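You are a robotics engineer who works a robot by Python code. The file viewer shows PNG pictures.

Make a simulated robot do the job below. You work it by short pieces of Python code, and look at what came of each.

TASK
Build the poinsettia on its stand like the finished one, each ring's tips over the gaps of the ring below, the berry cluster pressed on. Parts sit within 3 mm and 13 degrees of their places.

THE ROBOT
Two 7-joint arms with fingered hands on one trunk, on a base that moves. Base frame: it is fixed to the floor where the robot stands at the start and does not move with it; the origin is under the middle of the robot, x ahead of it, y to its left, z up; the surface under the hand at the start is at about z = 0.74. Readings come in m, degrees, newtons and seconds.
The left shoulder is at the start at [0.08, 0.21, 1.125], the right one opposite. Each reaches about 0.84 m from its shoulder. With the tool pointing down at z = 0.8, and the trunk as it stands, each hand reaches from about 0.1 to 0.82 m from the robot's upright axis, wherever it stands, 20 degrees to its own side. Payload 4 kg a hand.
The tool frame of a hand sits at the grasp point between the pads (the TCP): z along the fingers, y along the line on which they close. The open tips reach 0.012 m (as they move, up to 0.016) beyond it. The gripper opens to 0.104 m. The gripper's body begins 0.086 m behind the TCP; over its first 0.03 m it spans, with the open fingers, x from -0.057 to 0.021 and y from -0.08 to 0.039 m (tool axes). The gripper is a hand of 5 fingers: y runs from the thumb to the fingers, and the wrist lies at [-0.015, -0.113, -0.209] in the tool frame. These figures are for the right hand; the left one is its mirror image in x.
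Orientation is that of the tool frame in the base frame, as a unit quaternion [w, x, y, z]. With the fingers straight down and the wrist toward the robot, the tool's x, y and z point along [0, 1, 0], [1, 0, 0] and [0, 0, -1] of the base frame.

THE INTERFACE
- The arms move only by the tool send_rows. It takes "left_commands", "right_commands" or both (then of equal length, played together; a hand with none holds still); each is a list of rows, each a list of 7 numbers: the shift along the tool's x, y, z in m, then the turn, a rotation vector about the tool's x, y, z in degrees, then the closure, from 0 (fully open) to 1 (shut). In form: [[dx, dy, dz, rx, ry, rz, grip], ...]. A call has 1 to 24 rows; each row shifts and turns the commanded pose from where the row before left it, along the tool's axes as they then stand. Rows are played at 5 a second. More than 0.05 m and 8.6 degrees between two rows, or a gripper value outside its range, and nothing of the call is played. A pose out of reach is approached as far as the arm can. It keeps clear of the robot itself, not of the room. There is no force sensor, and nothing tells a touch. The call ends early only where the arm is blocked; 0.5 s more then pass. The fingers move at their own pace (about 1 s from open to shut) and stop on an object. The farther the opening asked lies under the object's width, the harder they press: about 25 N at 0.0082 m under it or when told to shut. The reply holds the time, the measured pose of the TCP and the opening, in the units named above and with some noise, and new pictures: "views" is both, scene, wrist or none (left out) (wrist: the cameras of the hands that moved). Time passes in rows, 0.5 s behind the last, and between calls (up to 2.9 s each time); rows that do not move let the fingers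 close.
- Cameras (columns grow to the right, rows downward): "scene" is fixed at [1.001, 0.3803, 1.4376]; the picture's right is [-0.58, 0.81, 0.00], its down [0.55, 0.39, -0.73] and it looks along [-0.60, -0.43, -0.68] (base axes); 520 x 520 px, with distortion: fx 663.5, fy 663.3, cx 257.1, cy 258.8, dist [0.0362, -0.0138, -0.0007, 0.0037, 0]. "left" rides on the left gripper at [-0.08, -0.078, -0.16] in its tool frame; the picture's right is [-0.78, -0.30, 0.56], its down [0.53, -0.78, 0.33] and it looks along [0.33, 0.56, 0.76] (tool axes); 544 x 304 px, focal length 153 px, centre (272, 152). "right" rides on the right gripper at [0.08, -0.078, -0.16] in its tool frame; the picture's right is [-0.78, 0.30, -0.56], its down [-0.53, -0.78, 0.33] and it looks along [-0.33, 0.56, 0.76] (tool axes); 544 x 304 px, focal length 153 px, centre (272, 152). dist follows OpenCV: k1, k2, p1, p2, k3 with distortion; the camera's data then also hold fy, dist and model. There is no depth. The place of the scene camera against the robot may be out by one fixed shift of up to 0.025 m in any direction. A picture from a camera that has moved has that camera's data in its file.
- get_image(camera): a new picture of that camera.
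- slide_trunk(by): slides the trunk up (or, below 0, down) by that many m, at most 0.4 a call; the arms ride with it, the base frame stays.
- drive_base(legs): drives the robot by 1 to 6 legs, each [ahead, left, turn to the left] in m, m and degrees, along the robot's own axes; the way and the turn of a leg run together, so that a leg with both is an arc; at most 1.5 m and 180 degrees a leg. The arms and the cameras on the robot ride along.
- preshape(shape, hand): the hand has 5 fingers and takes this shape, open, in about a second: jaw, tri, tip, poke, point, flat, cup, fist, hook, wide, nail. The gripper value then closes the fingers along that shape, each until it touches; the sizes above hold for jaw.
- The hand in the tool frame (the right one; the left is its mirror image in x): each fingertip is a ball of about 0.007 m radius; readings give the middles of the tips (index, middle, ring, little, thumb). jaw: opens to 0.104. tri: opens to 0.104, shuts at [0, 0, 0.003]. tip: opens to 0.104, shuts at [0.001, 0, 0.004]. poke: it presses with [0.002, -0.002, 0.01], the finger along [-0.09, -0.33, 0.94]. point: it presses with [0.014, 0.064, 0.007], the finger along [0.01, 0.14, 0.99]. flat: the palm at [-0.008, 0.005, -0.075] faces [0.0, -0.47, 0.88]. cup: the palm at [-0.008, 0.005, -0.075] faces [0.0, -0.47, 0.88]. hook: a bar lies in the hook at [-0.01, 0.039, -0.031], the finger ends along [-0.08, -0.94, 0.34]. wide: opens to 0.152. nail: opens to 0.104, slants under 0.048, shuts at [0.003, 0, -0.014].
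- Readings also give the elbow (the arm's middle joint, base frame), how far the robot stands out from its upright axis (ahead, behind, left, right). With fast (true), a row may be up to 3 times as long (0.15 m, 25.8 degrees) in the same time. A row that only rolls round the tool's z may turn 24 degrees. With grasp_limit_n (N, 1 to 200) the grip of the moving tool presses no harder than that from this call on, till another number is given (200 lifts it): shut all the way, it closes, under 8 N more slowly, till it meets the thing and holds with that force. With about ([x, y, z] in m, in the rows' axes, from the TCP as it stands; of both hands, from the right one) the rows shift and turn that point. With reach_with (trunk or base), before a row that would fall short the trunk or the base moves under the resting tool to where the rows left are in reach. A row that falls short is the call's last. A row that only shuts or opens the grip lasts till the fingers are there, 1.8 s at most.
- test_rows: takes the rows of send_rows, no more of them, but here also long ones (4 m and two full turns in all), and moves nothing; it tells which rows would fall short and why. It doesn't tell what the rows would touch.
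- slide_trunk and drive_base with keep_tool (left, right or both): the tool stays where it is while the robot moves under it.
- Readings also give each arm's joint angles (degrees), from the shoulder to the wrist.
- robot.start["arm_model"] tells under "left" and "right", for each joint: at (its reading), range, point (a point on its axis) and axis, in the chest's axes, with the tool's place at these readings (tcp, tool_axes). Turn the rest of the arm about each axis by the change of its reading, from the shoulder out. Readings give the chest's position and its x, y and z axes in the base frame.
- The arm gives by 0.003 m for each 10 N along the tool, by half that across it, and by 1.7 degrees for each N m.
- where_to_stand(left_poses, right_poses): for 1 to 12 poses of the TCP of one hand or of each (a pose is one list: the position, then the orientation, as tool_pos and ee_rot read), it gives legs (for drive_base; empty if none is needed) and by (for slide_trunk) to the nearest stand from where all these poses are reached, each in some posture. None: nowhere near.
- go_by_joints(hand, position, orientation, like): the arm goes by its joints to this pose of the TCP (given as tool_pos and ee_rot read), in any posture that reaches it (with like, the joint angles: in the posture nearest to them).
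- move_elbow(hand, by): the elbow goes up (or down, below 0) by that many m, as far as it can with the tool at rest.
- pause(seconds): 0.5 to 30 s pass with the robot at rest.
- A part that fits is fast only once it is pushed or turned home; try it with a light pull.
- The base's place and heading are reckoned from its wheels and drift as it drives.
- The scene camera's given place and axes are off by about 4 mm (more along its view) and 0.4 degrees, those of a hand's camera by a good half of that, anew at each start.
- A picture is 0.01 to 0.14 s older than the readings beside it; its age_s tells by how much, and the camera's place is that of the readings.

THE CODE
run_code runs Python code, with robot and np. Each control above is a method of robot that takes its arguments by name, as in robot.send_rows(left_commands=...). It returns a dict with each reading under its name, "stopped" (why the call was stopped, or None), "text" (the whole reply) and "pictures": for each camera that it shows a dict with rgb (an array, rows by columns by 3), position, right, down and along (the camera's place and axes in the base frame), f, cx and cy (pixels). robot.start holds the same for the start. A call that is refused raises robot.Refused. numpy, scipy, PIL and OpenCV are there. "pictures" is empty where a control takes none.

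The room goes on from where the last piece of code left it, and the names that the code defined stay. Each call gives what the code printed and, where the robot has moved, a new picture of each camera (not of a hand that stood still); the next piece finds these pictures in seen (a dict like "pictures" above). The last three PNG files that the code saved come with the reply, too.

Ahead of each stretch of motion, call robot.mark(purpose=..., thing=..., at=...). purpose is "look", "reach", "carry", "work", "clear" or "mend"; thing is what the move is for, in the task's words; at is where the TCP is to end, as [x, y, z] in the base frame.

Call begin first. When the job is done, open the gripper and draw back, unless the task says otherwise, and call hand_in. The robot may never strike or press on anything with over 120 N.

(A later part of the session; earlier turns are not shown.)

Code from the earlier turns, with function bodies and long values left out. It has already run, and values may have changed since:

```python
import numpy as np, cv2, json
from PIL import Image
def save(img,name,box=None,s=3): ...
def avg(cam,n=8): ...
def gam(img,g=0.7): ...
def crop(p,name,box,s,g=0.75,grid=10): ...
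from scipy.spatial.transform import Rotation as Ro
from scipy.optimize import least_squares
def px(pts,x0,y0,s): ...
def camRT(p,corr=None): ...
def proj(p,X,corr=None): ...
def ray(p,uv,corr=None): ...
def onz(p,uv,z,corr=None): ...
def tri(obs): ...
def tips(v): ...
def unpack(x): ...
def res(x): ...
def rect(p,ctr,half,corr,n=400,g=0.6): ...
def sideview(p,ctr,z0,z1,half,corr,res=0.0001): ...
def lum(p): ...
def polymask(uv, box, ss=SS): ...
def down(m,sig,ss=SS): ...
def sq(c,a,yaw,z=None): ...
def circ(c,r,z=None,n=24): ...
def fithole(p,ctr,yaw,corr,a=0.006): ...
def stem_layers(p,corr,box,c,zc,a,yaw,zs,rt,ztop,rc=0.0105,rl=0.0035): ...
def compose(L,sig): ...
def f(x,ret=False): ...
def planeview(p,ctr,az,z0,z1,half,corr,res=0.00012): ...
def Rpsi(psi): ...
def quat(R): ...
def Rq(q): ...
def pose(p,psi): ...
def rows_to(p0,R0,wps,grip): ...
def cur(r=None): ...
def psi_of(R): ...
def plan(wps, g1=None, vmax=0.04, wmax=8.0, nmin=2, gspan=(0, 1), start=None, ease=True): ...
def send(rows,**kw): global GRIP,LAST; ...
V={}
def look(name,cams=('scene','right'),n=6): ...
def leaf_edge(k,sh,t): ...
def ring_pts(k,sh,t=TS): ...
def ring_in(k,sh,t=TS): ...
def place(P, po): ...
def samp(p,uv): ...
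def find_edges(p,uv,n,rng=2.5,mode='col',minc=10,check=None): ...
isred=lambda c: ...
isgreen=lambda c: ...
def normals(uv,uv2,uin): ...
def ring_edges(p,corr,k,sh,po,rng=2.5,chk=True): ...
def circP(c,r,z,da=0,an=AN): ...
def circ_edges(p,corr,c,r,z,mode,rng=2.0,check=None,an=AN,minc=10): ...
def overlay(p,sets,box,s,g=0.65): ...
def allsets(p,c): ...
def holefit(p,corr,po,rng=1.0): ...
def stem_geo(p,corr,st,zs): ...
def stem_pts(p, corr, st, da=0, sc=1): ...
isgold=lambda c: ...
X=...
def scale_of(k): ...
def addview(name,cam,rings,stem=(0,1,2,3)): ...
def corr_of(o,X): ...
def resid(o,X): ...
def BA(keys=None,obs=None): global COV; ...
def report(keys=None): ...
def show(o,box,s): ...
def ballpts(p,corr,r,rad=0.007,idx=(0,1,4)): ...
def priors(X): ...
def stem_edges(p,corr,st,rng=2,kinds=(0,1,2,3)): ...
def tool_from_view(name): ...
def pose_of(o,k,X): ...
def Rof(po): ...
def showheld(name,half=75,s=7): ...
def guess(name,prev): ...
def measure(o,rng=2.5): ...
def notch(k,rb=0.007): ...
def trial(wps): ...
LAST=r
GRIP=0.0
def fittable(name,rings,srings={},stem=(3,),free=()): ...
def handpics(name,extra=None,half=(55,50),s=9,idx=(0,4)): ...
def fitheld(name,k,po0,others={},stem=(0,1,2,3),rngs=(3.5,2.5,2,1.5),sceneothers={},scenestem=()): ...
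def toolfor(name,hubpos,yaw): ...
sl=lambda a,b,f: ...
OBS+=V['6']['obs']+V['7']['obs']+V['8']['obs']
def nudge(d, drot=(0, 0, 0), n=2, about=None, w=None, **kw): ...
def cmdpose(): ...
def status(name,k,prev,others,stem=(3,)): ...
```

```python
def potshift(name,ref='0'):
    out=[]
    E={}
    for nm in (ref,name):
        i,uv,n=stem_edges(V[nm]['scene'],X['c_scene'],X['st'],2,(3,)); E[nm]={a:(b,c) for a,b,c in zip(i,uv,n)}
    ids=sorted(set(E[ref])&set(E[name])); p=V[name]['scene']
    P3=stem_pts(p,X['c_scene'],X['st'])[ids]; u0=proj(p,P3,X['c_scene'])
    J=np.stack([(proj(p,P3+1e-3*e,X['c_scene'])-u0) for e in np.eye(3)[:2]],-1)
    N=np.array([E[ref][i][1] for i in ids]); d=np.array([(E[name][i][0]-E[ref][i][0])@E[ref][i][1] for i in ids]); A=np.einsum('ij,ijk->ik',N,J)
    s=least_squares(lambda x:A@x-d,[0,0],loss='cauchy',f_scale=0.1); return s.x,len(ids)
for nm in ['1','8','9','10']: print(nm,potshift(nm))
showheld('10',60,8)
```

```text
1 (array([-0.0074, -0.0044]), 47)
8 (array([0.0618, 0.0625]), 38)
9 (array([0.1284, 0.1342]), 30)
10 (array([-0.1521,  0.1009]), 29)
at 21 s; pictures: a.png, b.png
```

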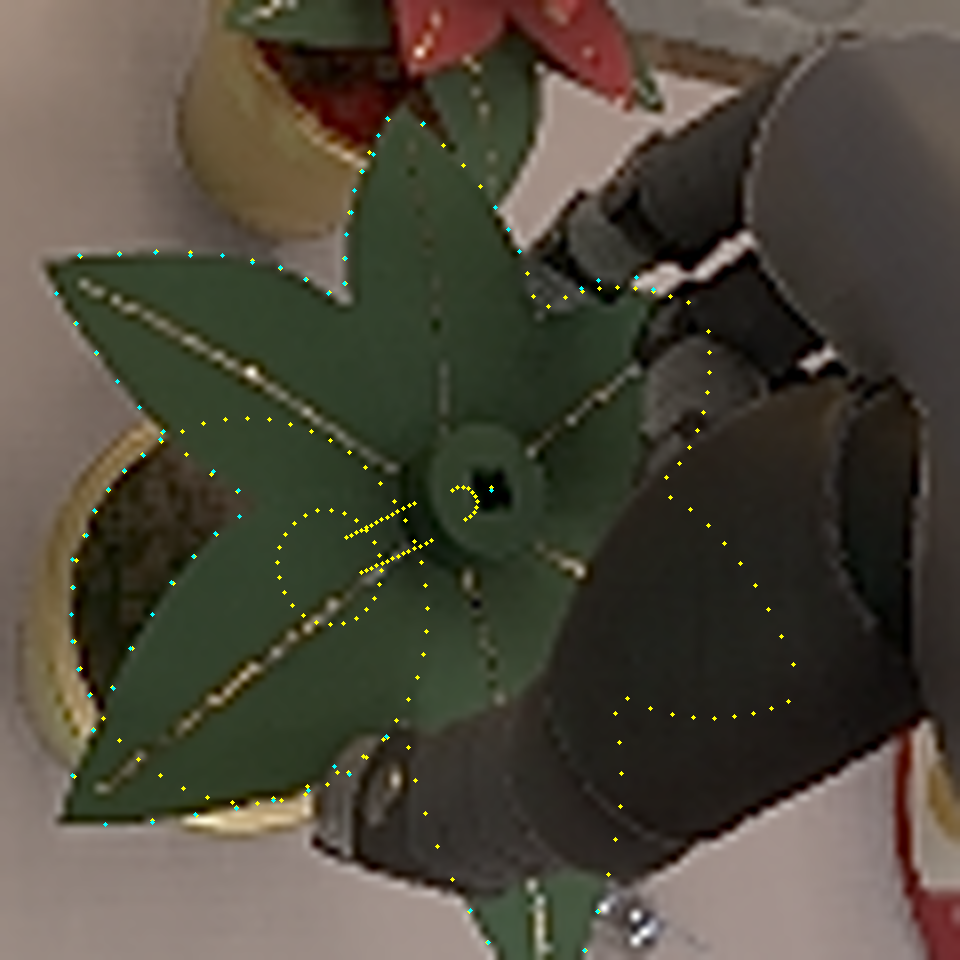

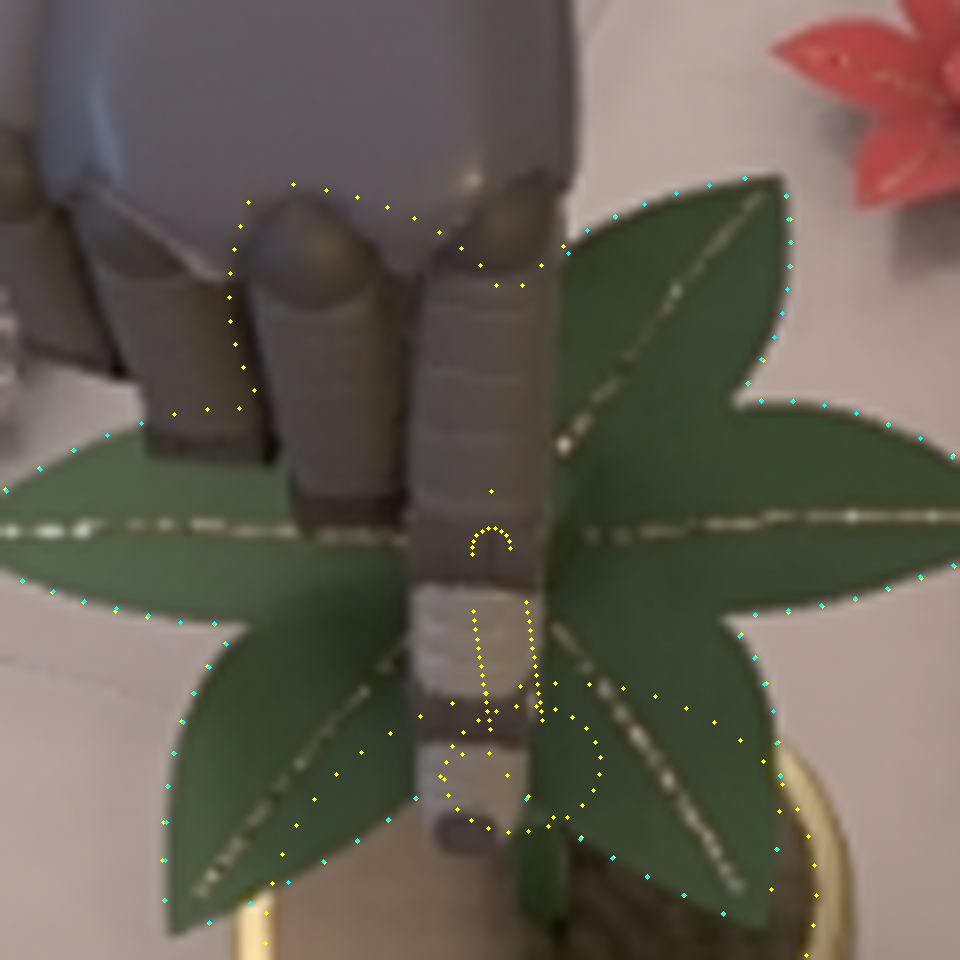

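```python
send(nudge([0.0005,0.0,-0.003],drot=(0.6,0.2,0.7),about=V['10']['hub']+[0,0,0.007],w=[1,1]))
status('11','G','10',{'B':'poB'}); print(potshift('11'))
```

```text
n 2 t 22.2 stopped None pos [0.6891 0.0399 0.8967] psi 38.33 tilt [ 4.12 -1.48] open 0.0886 
 tips [[0.0, 0.0458, 0.0058], [-0.0091, -0.0019, -0.0592], [-0.025, -0.0043, -0.0652], [-0.0373, -0.0049, -0.0697], [0.0002, -0.0472, 0.0022]] 
 q [-2.0, 70.9, -41.9, 43.2, 48.6, -63.8, -8.5] chest [0.0034, 0.001, 1.1233] base [-0.0005, 0.0006, 0.0]
hg11 [ 0.6889  0.0413  0.8969 68.6314  0.0171  0.3611] +- [0.0001 0.0001 0.0002 0.0569 0.0919 0.1109]
v_11right [-0.1639  0.2915  0.09   -0.0088 -0.0137  0.1163] +- [0.214  0.3075 0.2613 0.0547 0.0506 0.0372]
right 180 med 0.35 hole [267.9403 179.9707] [267.858  179.7961]
scene 79 med 0.43 hole None [170.8432 346.831 ]
tool [0.6883 0.04   0.8959] psi 38.24 hub in tool [ 0.0007  0.0013 -0.0009] axis in tool(deg) [2.0406 3.9661] yaw-psi 30.39
>> top-stem mm [-0.3   0.68] bottom-stem [-0.39  0.69] bottom z 0.8829 cmd-tool [ 1.2  0.3 -0.1]
(array([0.1369, 0.1322]), 27)
at 22 s; pictures: scene
```

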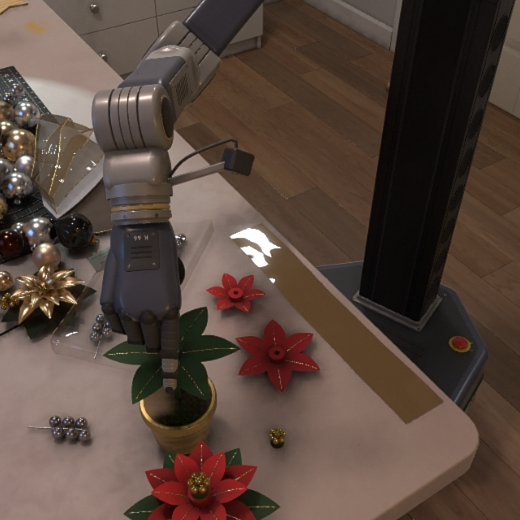

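```python
send(nudge([0.0001,-0.0005,-0.007],w=[1,1,1]))
status('12','G','11',{'B':'poB'}); print(potshift('12'))
```

```text
n 3 t 23.2 stopped None pos [0.6892 0.0407 0.8898] psi 38.33 tilt [ 4.12 -1.48] open 0.0899 
 tips [[-0.0004, 0.0454, 0.0058], [-0.0091, -0.0019, -0.0592], [-0.025, -0.0043, -0.0652], [-0.0373, -0.0049, -0.0697], [-0.0004, -0.0467, 0.0042]] 
 q [-2.1, 70.2, -41.9, 43.0, 48.4, -63.1, -8.8] chest [0.0034, 0.0012, 1.1233] base [-0.0005, 0.0006, 0.0]
hg12 [ 0.6889  0.0408  0.8895 69.0235 -0.7138  0.0522] +- [0.0001 0.0001 0.0002 0.059  0.094  0.1158]
v_12right [ 0.5089  0.5265 -0.1199  0.0297  0.0475  0.0539] +- [0.2162 0.3052 0.248  0.0537 0.0502 0.0389]
right 187 med 0.29 hole [268.0014 180.0744] [267.9653 180.1675]
scene 75 med 0.36 hole None [171.1021 351.0693]
tool [0.6882 0.04   0.8889] psi 38.25 hub in tool [ 0.0002  0.0011 -0.0005] axis in tool(deg) [2.7872 4.2174] yaw-psi 30.77
>> top-stem mm [-0.25  0.21] bottom-stem [-0.26  0.04] bottom z 0.8755 cmd-tool [ 0.9 -0.4  0.1]
(array([0.1229, 0.1141]), 24)
at 23 s; pictures: scene, right
```

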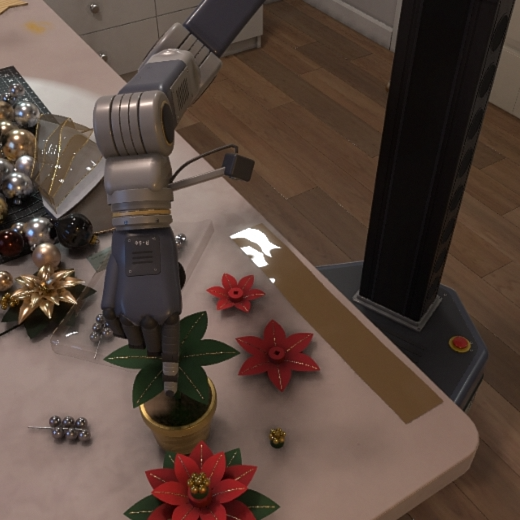

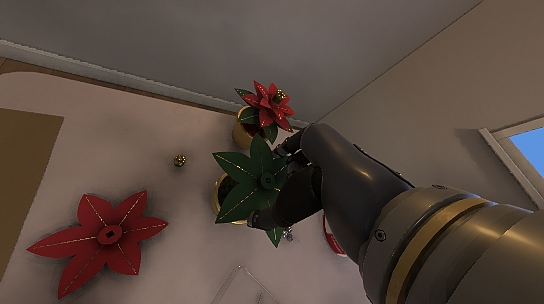

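```python
send(nudge([0.0001,0.0,-0.0355],w=[0.7,1,1,1,1,1,0.5]))
status('13','G','12',{'B':'poB'}); print(potshift('13')); showheld('13',70,7)
```

```text
n 7 t 24.9 stopped None pos [0.6883 0.0411 0.8529] psi 38.33 tilt [ 4.22 -1.53] open 0.0877 
 tips [[-0.0006, 0.0466, 0.0065], [-0.0091, -0.0019, -0.0592], [-0.025, -0.0043, -0.0652], [-0.0373, -0.0049, -0.0697], [-0.0001, -0.0465, 0.0029]] 
 q [-2.4, 66.8, -42.0, 41.9, 47.5, -59.3, -10.2] chest [0.0035, 0.0012, 1.1233] base [-0.0005, 0.0006, 0.0]
hg13 [ 0.6885  0.0421  0.8539 68.8177 -0.8369  0.2822] +- [0.0001 0.0001 0.0002 0.0587 0.0995 0.122 ]
v_13right [ 0.0574  1.064   0.1332 -0.0085  0.0267  0.0555] +- [0.2075 0.2842 0.2328 0.0548 0.0532 0.0424]
right 170 med 0.32 hole [268.4418 179.4439] [268.1672 179.7046]
scene 74 med 0.48 hole None [175.1262 371.8334]
tool [0.6875 0.041  0.853 ] psi 38.28 hub in tool [ 0.0003  0.0016 -0.0009] axis in tool(deg) [2.7711 4.4828] yaw-psi 30.54
>> top-stem mm [-0.65  1.51] bottom-stem [-0.72  1.31] bottom z 0.8399 cmd-tool [ 1.7 -0.8  0.7]
(array([-0.2768,  1.2345]), 14)
at 25 s; pictures: scene, right, a.png, b.png
```

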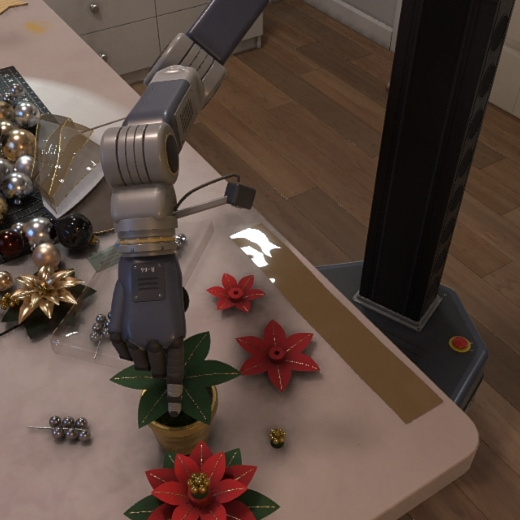

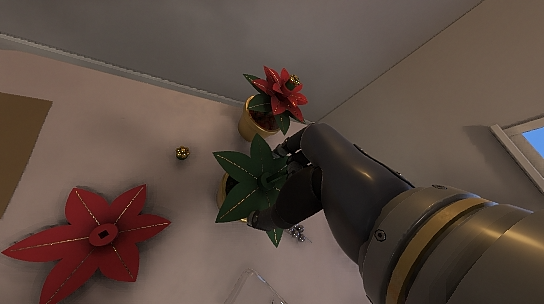

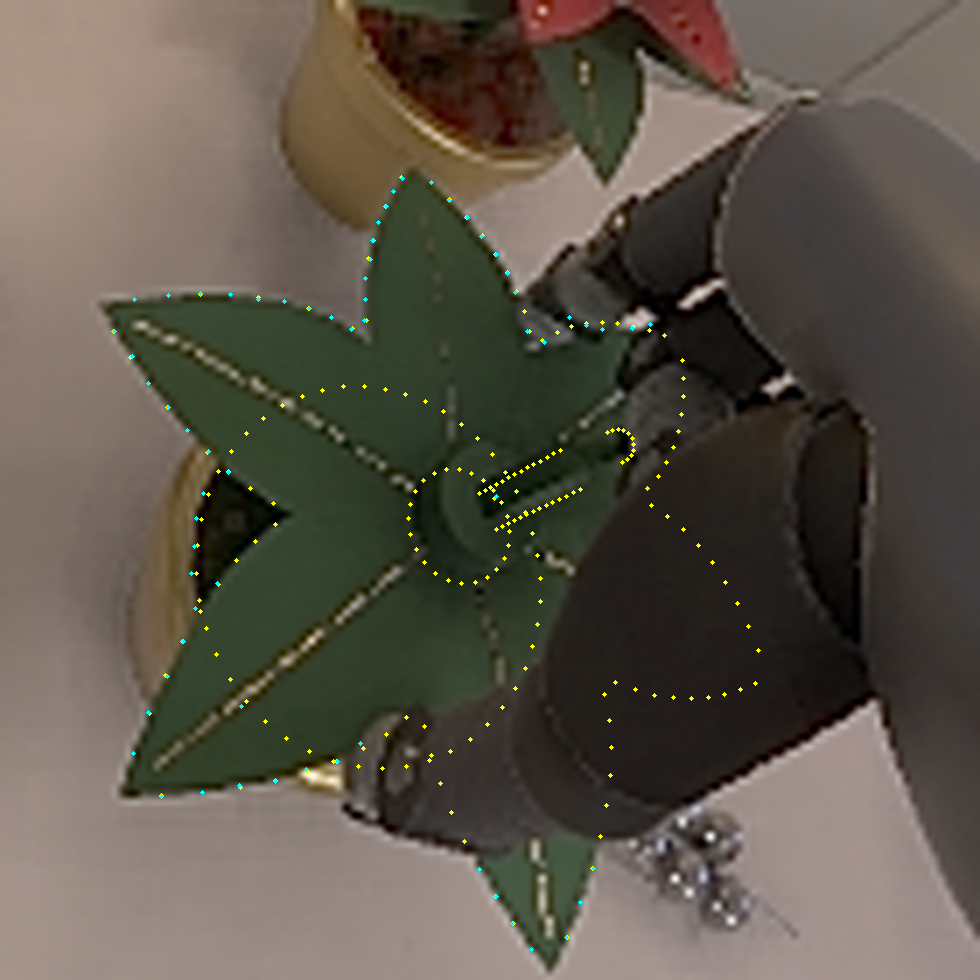

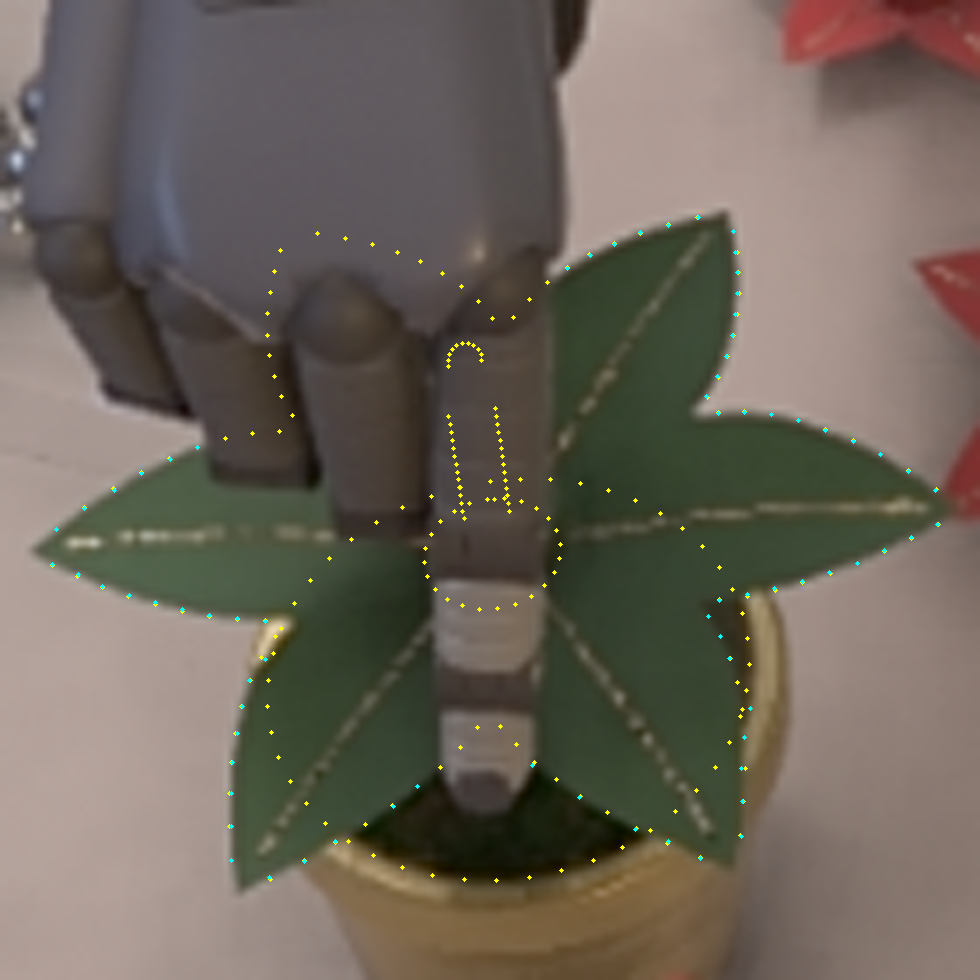

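```python
p0,R0=cur(); b_=X['poB']
robot.mark(purpose="clear",thing="green leaf ring",at=[float(p0[0]),float(p0[1]),0.915])
rows=[[0,0,0,0,0,0,0.0]]; GRIP=0.0
rows+=nudge([0,0,0.06],w=[0.5,1,1.2])
send(rows)
robot.mark(purpose="reach",thing="large red ring",at=[float(b_[0]),float(b_[1]),0.7535])
rows=plan([([0.61,0.058,0.925],Rpsi(5)),([0.543,0.072,0.86],Rpsi(-33)),([b_[0]-0.001,b_[1],0.772],Rpsi(b_[3]-150))],g1=0.13)
send(rows)
look('14')
OBS+=fittable('14',{'B':'poB'},stem=())
handpics('14',place(ring_pts('B',X['shB']),np.r_[b_,0,0]),(70,70),7)
```

```text
n 4 t 31.6 stopped None pos [0.6891 0.0388 0.9139] psi 38.33 tilt [ 4.12 -1.48] open 0.0964 
 tips [[0.0003, 0.058, 0.003], [-0.0094, -0.0024, -0.0463], [-0.0246, -0.0063, -0.0556], [-0.0359, -0.0079, -0.0628], [-0.0004, -0.059, 0.0023]] 
 q [-1.8, 72.7, -42.1, 43.5, 49.4, -65.4, -7.9] chest [0.0034, 0.0013, 1.1238] base [-0.0005, 0.0006, 0.0]
n 12 t 34.5 stopped None pos [0.5305 0.074  0.77  ] psi -50.23 tilt [-0.18 -0.19] open 0.0913 
 tips [[0.0004, 0.0528, 0.0046], [-0.0094, -0.0024, -0.0463], [-0.0246, -0.0063, -0.0556], [-0.0359, -0.0079, -0.0628], [0.0022, -0.0541, 0.003]] 
 q [-26.1, 57.3, -49.7, 47.6, 4.1, -103.9, 105.3] chest [0.0036, 0.0012, 1.1258] base [-0.0005, 0.0006, 0.0]
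v_14right [-0.6523  0.8606 -0.3188 -0.0438 -0.0229  0.0094] +- [0.2727 0.278  0.3762 0.0714 0.0716 0.0688]
[(67, np.float64(0.29))]
tool [0.5303 0.0753 0.7684] psi -50.24
B in tool [0.0005 0.002  0.0154] yaw-psi 150.20
at 34 s; pictures: scene, right, a.png, b.png
```

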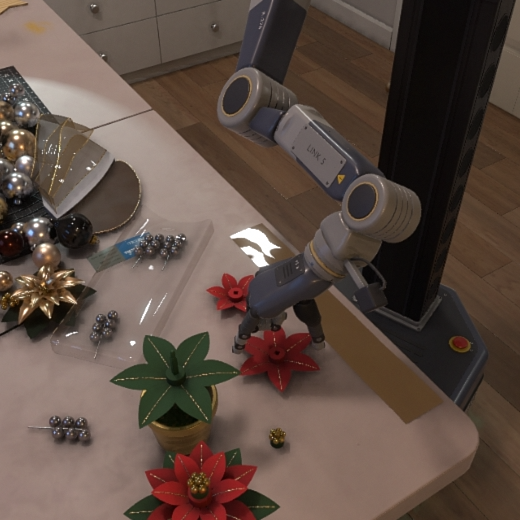

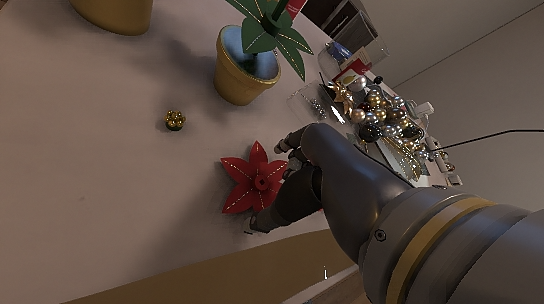

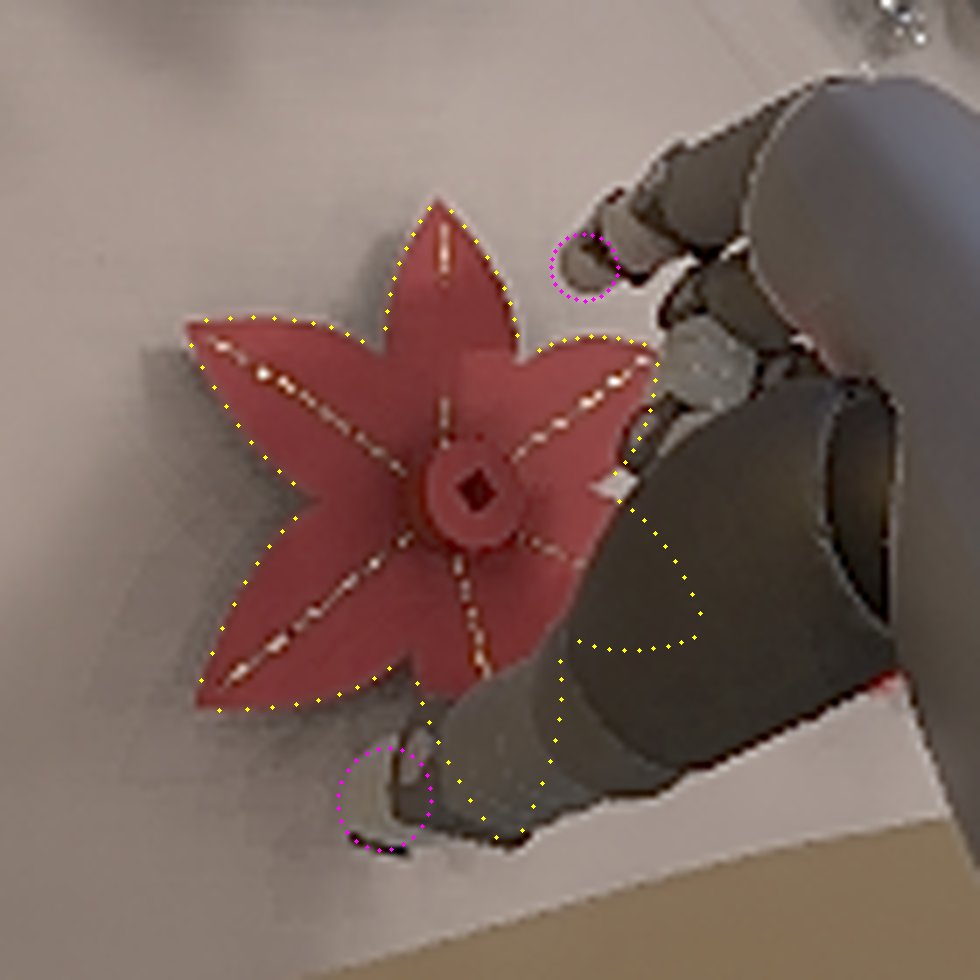

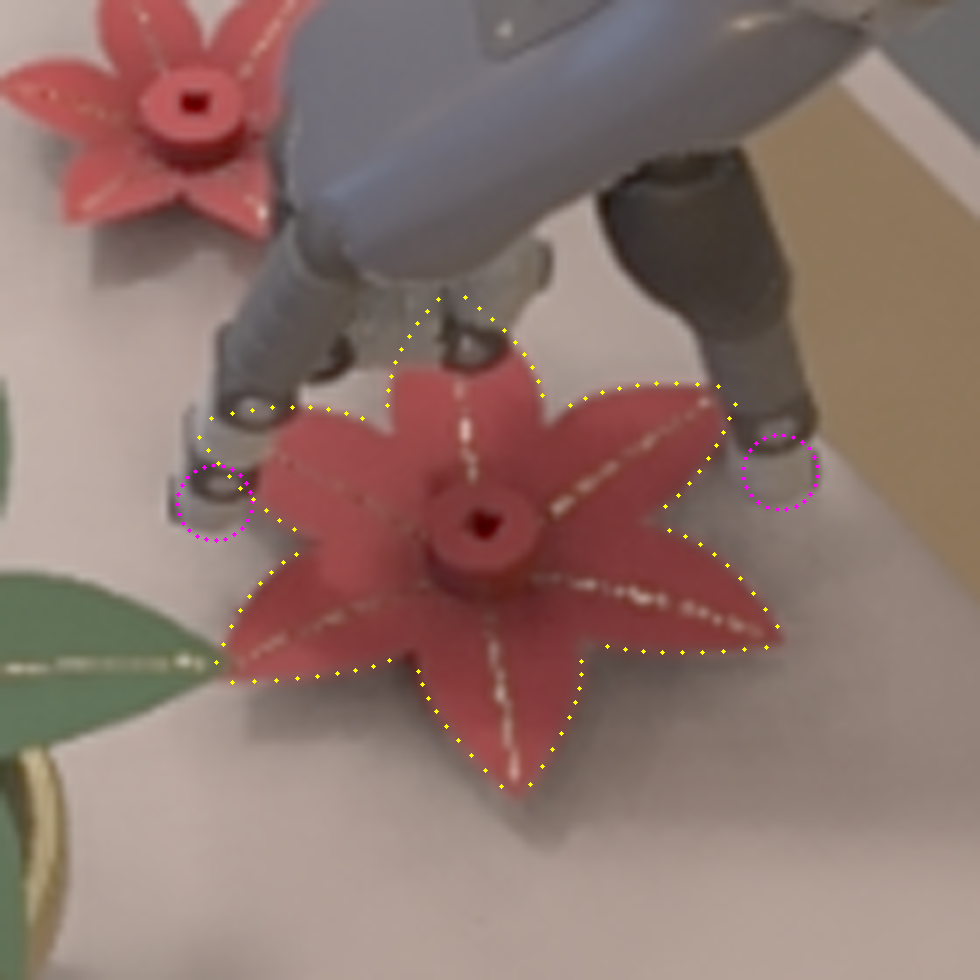

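```python
X['hgGs']=X['hg13'].copy()
osG=[dict(view='14',cam='right',rings={'G':'hgGs','B':'poB'},stem=(),p=V['14']['right'],nohole='G'),dict(view='14',cam='scene',rings={'G':'hgGs'},stem=(),p=V['14']['scene'],nohole='G')]
for rng in (3,2,1.5):
    for o in osG: measure(o,rng)
    BA(['hgGs','v_14right'],osG)
report(['hgGs','v_14right']); print(potshift('14'),(X['hgGs'][:2]-X['st'][:2])*1e3)
Image.fromarray(show(osG[1],(105,320,250,460),7)).save('c.png')
robot.mark(purpose="reach",thing="large red ring",at=[float(b_[0]),float(b_[1]),0.7535])
rows=[[0,0.0003,0.008,0,0,0,0.16],[0,0.0002,0.005,0,0,0,0.18],[0,0,0.002,0,0,0,0.19],[0,0,0,0,0,0,1.0]]
send(rows,grasp_limit_n=7)
look('15'); fitheld('15','B',np.r_[X['poB'],0,0],{'G':'hgGs'},stem=()); showheld('15',65,7)
```

```text
hgGs [ 0.6883  0.0417  0.8531 69.711   0.0485 -0.0229] +- [0.0001 0.0001 0.0002 0.0546 0.0794 0.0931]
v_14right [-0.7398  0.977  -0.1649 -0.0266 -0.0079  0.0167] +- [0.2258 0.2565 0.3181 0.0656 0.0644 0.0413]
(array([-0.2132,  1.3213]), 10) [-0.8419  1.0354]
n 4 t 36.4 stopped None pos [0.5303 0.0754 0.756 ] psi -50.01 tilt [-0.18 -0.19] open 0.0653 
 tips [[-0.0004, 0.038, 0.0042], [-0.0093, -0.0032, -0.0488], [-0.0244, -0.007, -0.0569], [-0.0362, -0.0078, -0.0627], [0.0006, -0.0412, 0.0032]] 
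 q [-26.6, 56.5, -49.7, 46.1, 3.8, -102.1, 106.0] chest [0.0035, 0.0012, 1.1259] base [-0.0005, 0.0006, 0.0]
hg15 [  0.5299   0.0751   0.7527 100.0269  -0.2326  -0.2273] +- [0.0002 0.0001 0.0003 0.1016 0.1856 0.1556]
v_15right [-0.6898  0.5366  0.6206  0.0007 -0.0042 -0.0125] +- [0.2177 0.2752 0.1789 0.0627 0.0661 0.0435]
right 103 med 0.31 hole [266.9142 180.626 ] [266.8991 180.7056]
scene 65 med 0.29 hole None [277.9504 351.9628]
tool [0.5293 0.0758 0.7548] psi -50.16 hub in tool [0.0001 0.001  0.0021] axis in tool(deg) [-0.1312 -0.062 ] yaw-psi 150.18
at 36 s; pictures: scene, right, c.png, a.png, b.png
```

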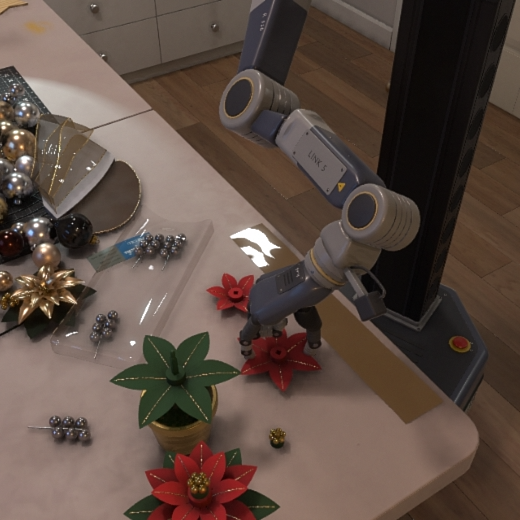

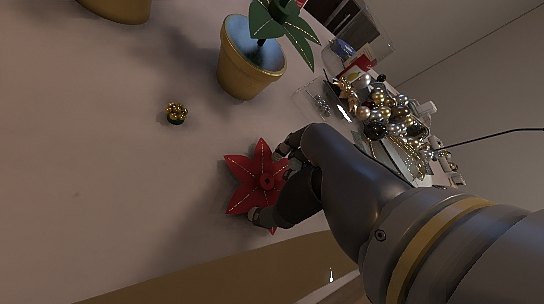

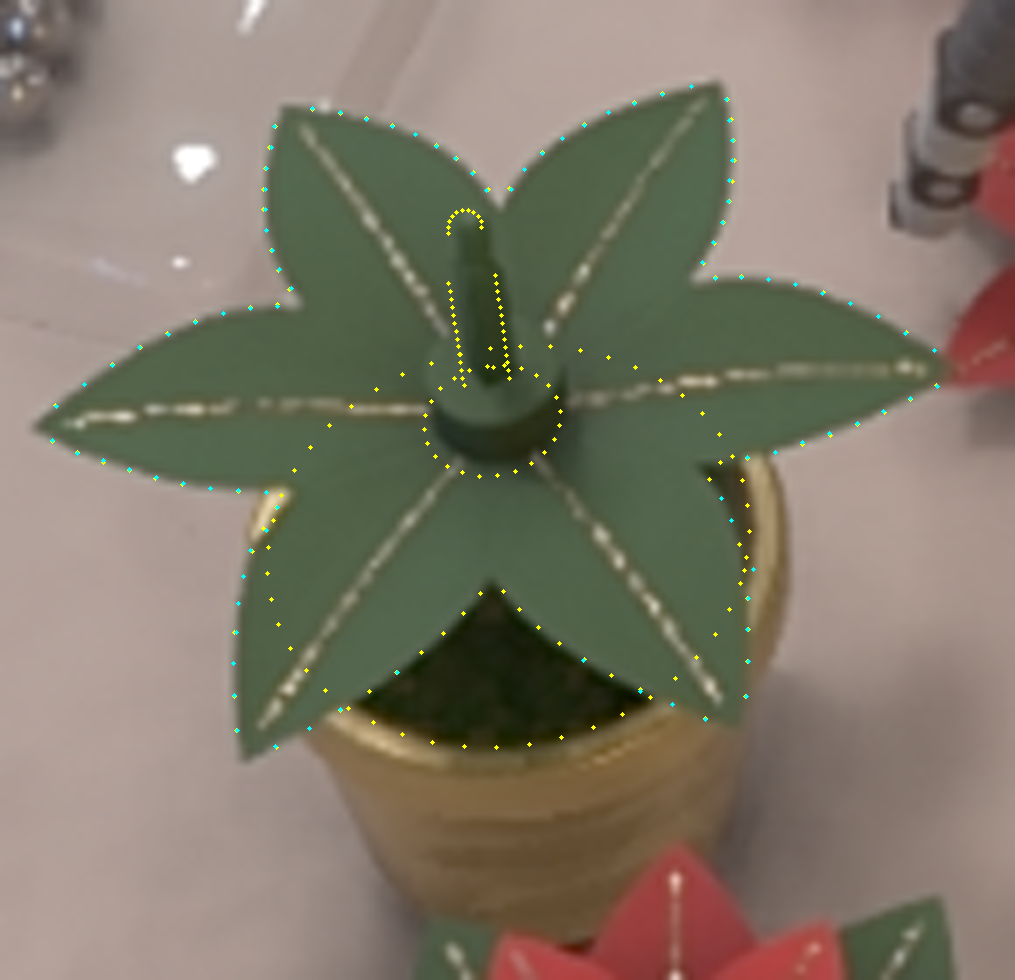

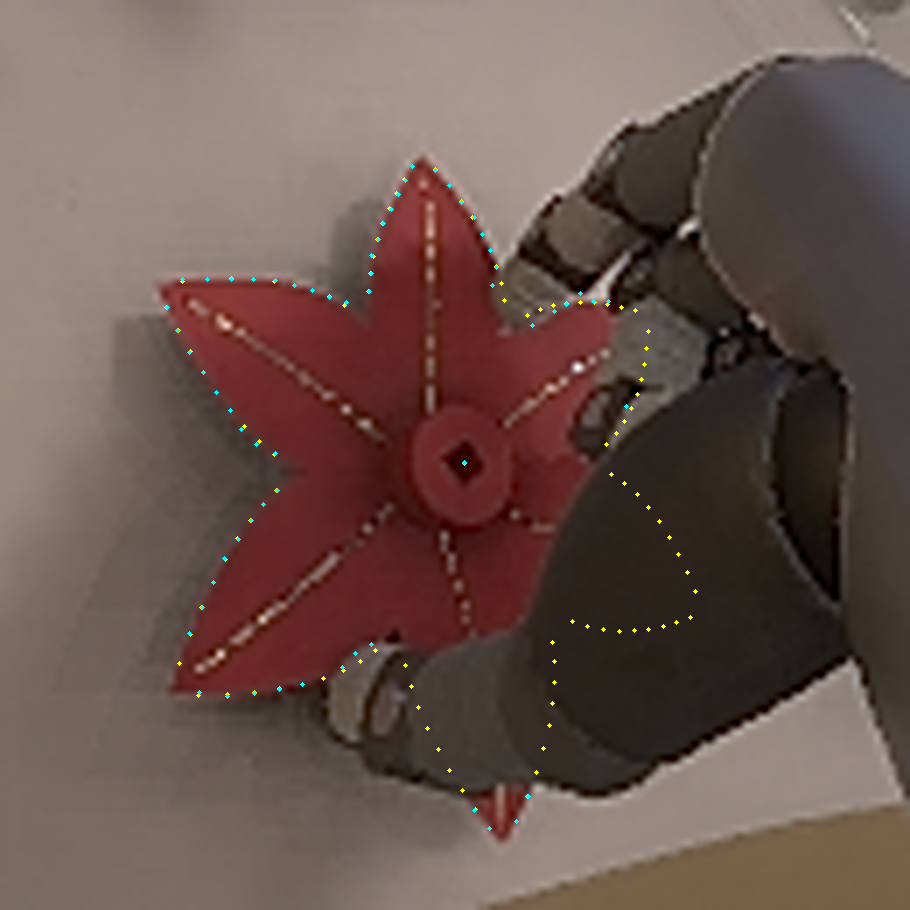

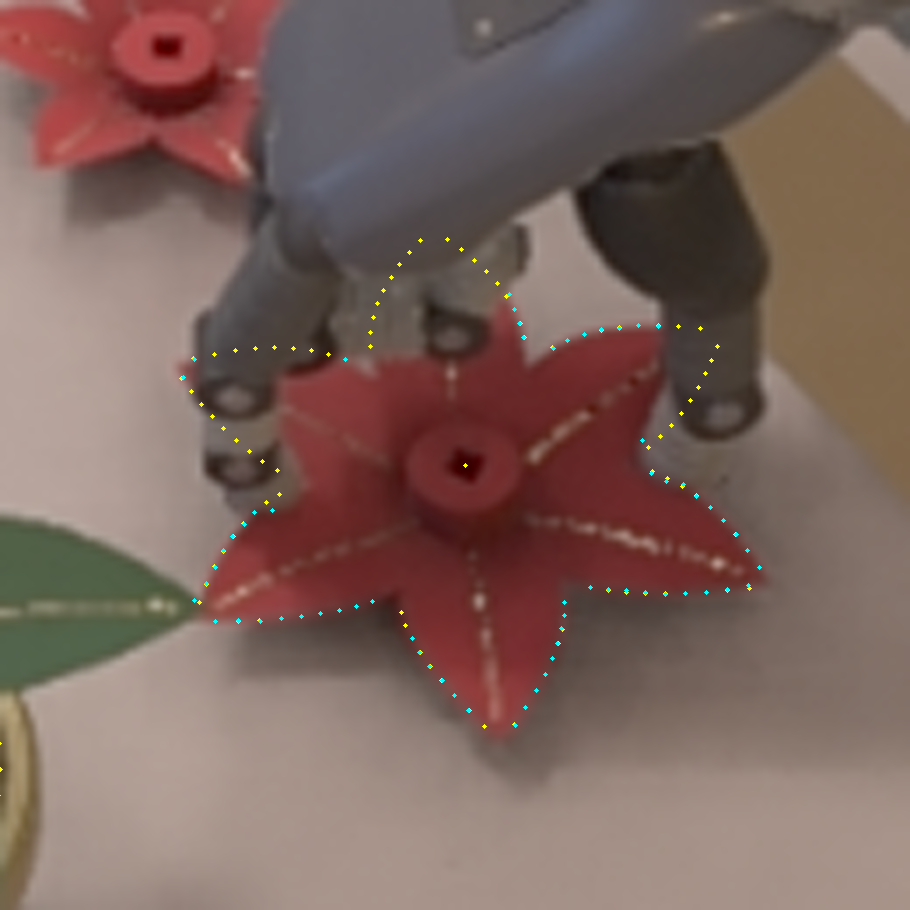

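```python
robot.mark(purpose="reach",thing="large red ring",at=[0.530,0.075,0.7515])
rows=[[0,0,0,0,0,0,0.24],[0,0,0.0035,0,0,0,0.24],[0,0,0,0,0,0,1.0]]
send(rows,grasp_limit_n=8)
look('16'); fitheld('16','B',X['hg15'],{'G':'hgGs'},stem=()); showheld('16',65,7)
```

```text
n 3 t 38.9 stopped None pos [0.5315 0.0758 0.7518] psi -50.01 tilt [-0.18 -0.19] open 0.0643 
 tips [[0.0, 0.0386, 0.0043], [-0.009, -0.0033, -0.0527], [-0.0251, -0.0075, -0.0617], [-0.0363, -0.0076, -0.067], [-0.0005, -0.0396, 0.0037]] 
 q [-26.8, 56.3, -49.7, 45.4, 3.7, -101.4, 106.2] chest [0.0035, 0.0012, 1.1258] base [-0.0005, 0.0006, 0.0]
hg16 [ 0.532   0.0745  0.7546 99.5207 -1.0541  0.8321] +- [0.0002 0.0001 0.0002 0.1102 0.1985 0.1744]
v_16right [-0.9627  0.9595  0.4791 -0.0288 -0.0746  0.028 ] +- [0.2153 0.2653 0.1742 0.0628 0.0665 0.0455]
right 96 med 0.27 hole [269.5511 178.4478] [269.5897 178.4412]
scene 59 med 0.33 hole None [276.7144 351.8005]
tool [0.5299 0.076  0.7505] psi -50.15 hub in tool [ 0.0007  0.0025 -0.0041] axis in tool(deg) [ 1.2735 -0.0206] yaw-psi 149.67
at 39 s; pictures: scene, right, a.png, b.png
```

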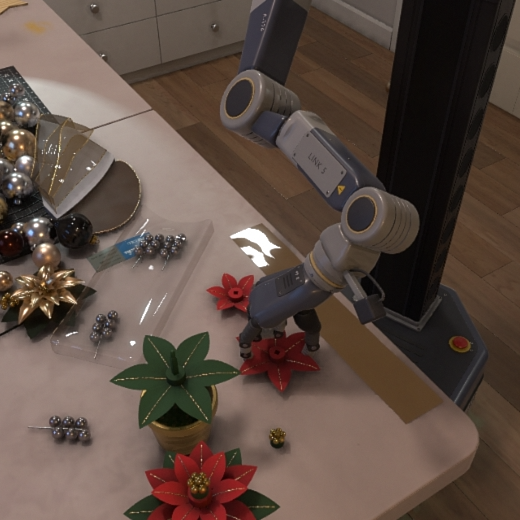

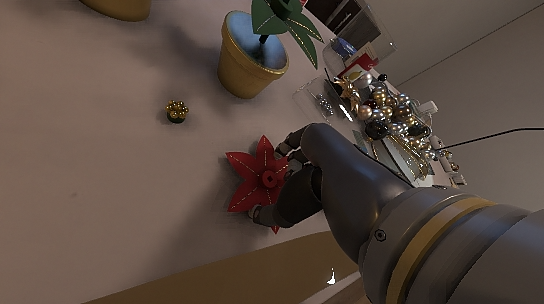

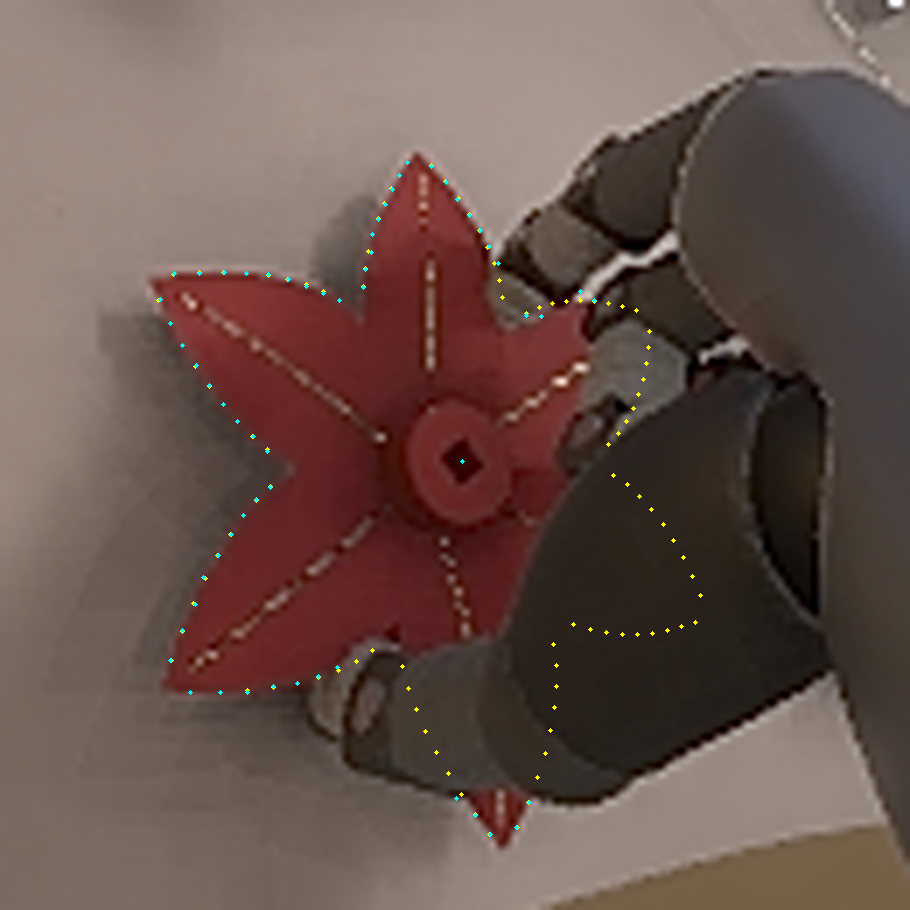

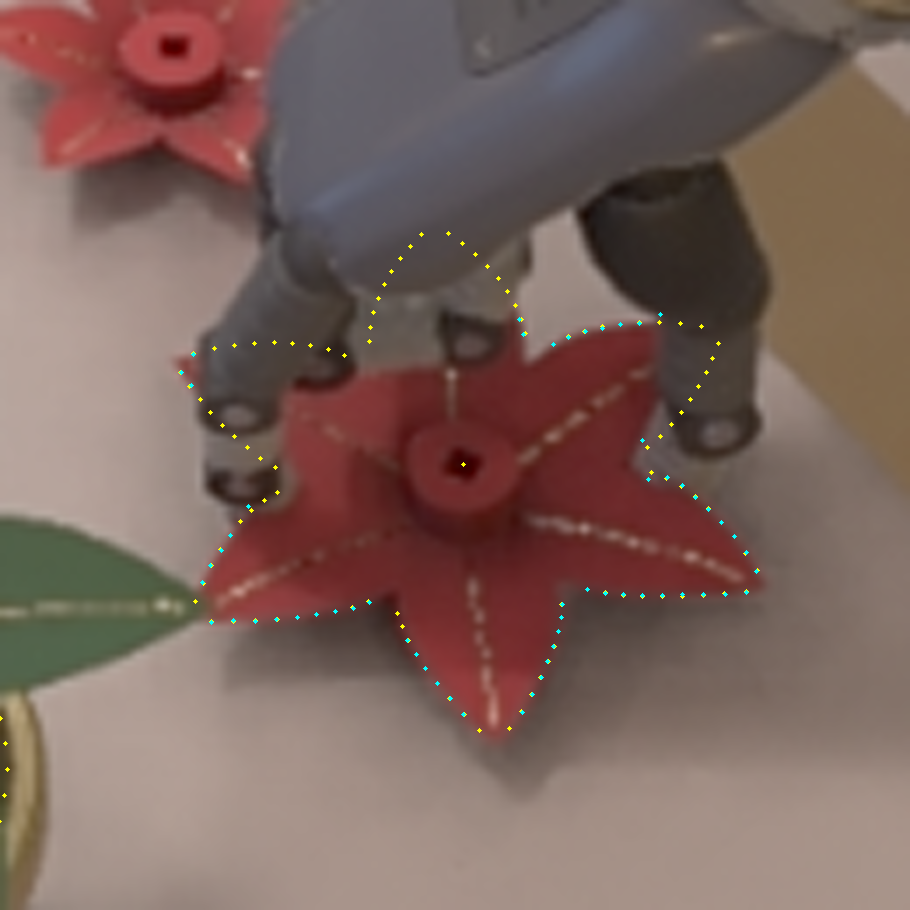

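```python
ST0=X['st'].copy()
def stemlat(p,c,zmin,st=None):
    # sideways offset (mm) of the dark stem from the model, from edges against the ring below
    st=X['st'] if st is None else st
    zs=np.arange(zmin,0.047,0.001); C,rt,hw=stem_geo(p,c,st,zs); hw=np.where(zs>0.040,st[6],hw)[:,None]
    out=[]
    for sg in(1,-1):
        uv=proj(p,C+sg*hw*rt,c); n=proj(p,C+sg*(hw+0.001)*rt,c)-uv; t=proj(p,C+sg*hw*rt+[0,0,1e-3],c)-uv; t/=np.linalg.norm(t,axis=1)[:,None]
        n=n-(n*t).sum(1)[:,None]*t; sc=np.linalg.norm(n,axis=1); e=find_edges(p,uv,n/sc[:,None],1.5,'up',6)/sc; out.append(sg*e)
    m=(out[0]+out[1])/2
    return np.nanmedian(m),np.nanstd(m),np.sum(~np.isnan(m)),rt[:2]
X['st']=ST0.copy(); X['st'][:2]=X['hgGs'][:2]
print('ref',stemlat(V['0']['scene'],X['c_scene'],0.026,ST0))
for nm in ('14','15','16'): print(stemlat(V[nm]['scene'],X['c_scene'],0.02))
for nm in ('14','15','16'):
    o=V[nm]['obs'][0]; o['stem']=(3,); o['S']=stem_edges(o['p'],corr_of(o,X),X['st'],2,(3,)); i,uv,n=o['S']
    P3=stem_pts(o['p'],corr_of(o,X),X['st'])[i]; u0=proj(o['p'],P3,corr_of(o,X))
    A=np.stack([((proj(o['p'],P3+1e-3*e,corr_of(o,X))-u0)*n).sum(1) for e in np.eye(3)[:2]],-1); d=((uv-u0)*n).sum(1)
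    print(nm,len(i),least_squares(lambda x:A@x-d,[0,0],loss='cauchy',f_scale=0.2).x); o['stem']=()
YAW=69.0
Pt,Rt=toolfor('16',[X['st'][0],X['st'][1],0.914],YAW+90); print(Pt,psi_of(Rt))
robot.mark(purpose="carry",thing="large red ring",at=[float(Pt[0]),float(Pt[1]),0.863])
p0,R0=cur()
rows=plan([(p0+[0.002,0,0.05],sl(R0,Rt,0.1)),([0.55,0.07,0.875],sl(R0,Rt,0.4)),([0.615,0.056,0.918],sl(R0,Rt,0.75)),(Pt,Rt)],vmax=0.028)
# slow last stretch
a=np.array(rows[-1]); a1=a.copy();a1[:6]*=0.7;a2=a.copy();a2[:6]*=0.3; rows=rows[:-1]+[a1.tolist(),a2.tolist()]
send(rows)
def status(name,k,prev,others,stem=(),sceneothers={}):
    look(name); fitheld(name,k,guess(name,prev),others,stem=stem,rngs=(3,2,1.5),sceneothers=sceneothers)
    h=X['hg'+name]; bot=h[:3]-0.014*Rof(h)[:,2]
    print('>> top-stem mm',((h[:2]-X['st'][:2])*1e3).round(2),'bottom-stem',((bot[:2]-X['st'][:2])*1e3).round(2),'bottom z %.4f'%bot[2],'cmd-tool',((cmdpose()-tool_from_view(name)[0])*1e3).round(1))
status('17','B','16',{'G':'hgGs'}); showheld('17',75,7)
```

```text
ref (np.float64(-0.013268890399174352), np.float64(0.16339236610344599), np.int64(21), array([-0.7315,  0.6819]))
(np.float64(-0.2020263188278524), np.float64(0.2820336268650771), np.int64(27), array([-0.7295,  0.684 ]))
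(np.float64(-0.21599112197323747), np.float64(0.2359063564003817), np.int64(27), array([-0.7295,  0.684 ]))
(np.float64(-0.18259725971307597), np.float64(0.3123155244486137), np.int64(27), array([-0.7295,  0.684 ]))
14 12 [0.0446 0.3182]
15 11 [ 0.0587 -0.1824]
16 12 [ 0.3583 -0.1323]
[0.686  0.0407 0.9099] 9.32330671328011
n 12 t 41.8 stopped None pos [0.6887 0.0383 0.9103] psi 9.33 tilt [1.29 0.11] open 0.063 
 tips [[0.0004, 0.0385, 0.0047], [-0.0086, -0.0025, -0.0588], [-0.0246, -0.0033, -0.0662], [-0.0375, -0.0055, -0.0716], [-0.0012, -0.0375, 0.0031]] 
 q [-6.9, 73.2, -45.5, 45.4, 28.2, -72.6, 30.2] chest [0.004, 0.0008, 1.1254] base [-0.0005, 0.0006, 0.0]
hg17 [  0.69     0.0399   0.914  159.1313  -0.4557  -0.1617] +- [0.0001 0.0001 0.0002 0.0738 0.1427 0.1207]
v_17right [ 0.5865  0.0089  0.5386  0.0121 -0.0695 -0.0047] +- [0.2515 0.3196 0.3112 0.0699 0.0661 0.062 ]
right 97 med 0.44 hole [269.8934 177.9703] [269.9486 178.2449]
scene 81 med 0.47 hole None [167.6136 336.4508]
tool [0.6871 0.0393 0.9099] psi 9.24 hub in tool [ 0.0003  0.003  -0.0041] axis in tool(deg) [ 1.8532 -0.0141] yaw-psi 149.89
>> top-stem mm [ 1.7  -1.78] bottom-stem [ 1.74 -1.89] bottom z 0.9000 cmd-tool [-0.6  0.2  0.9]
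at 42 s; pictures: scene, right, a.png, b.png
```

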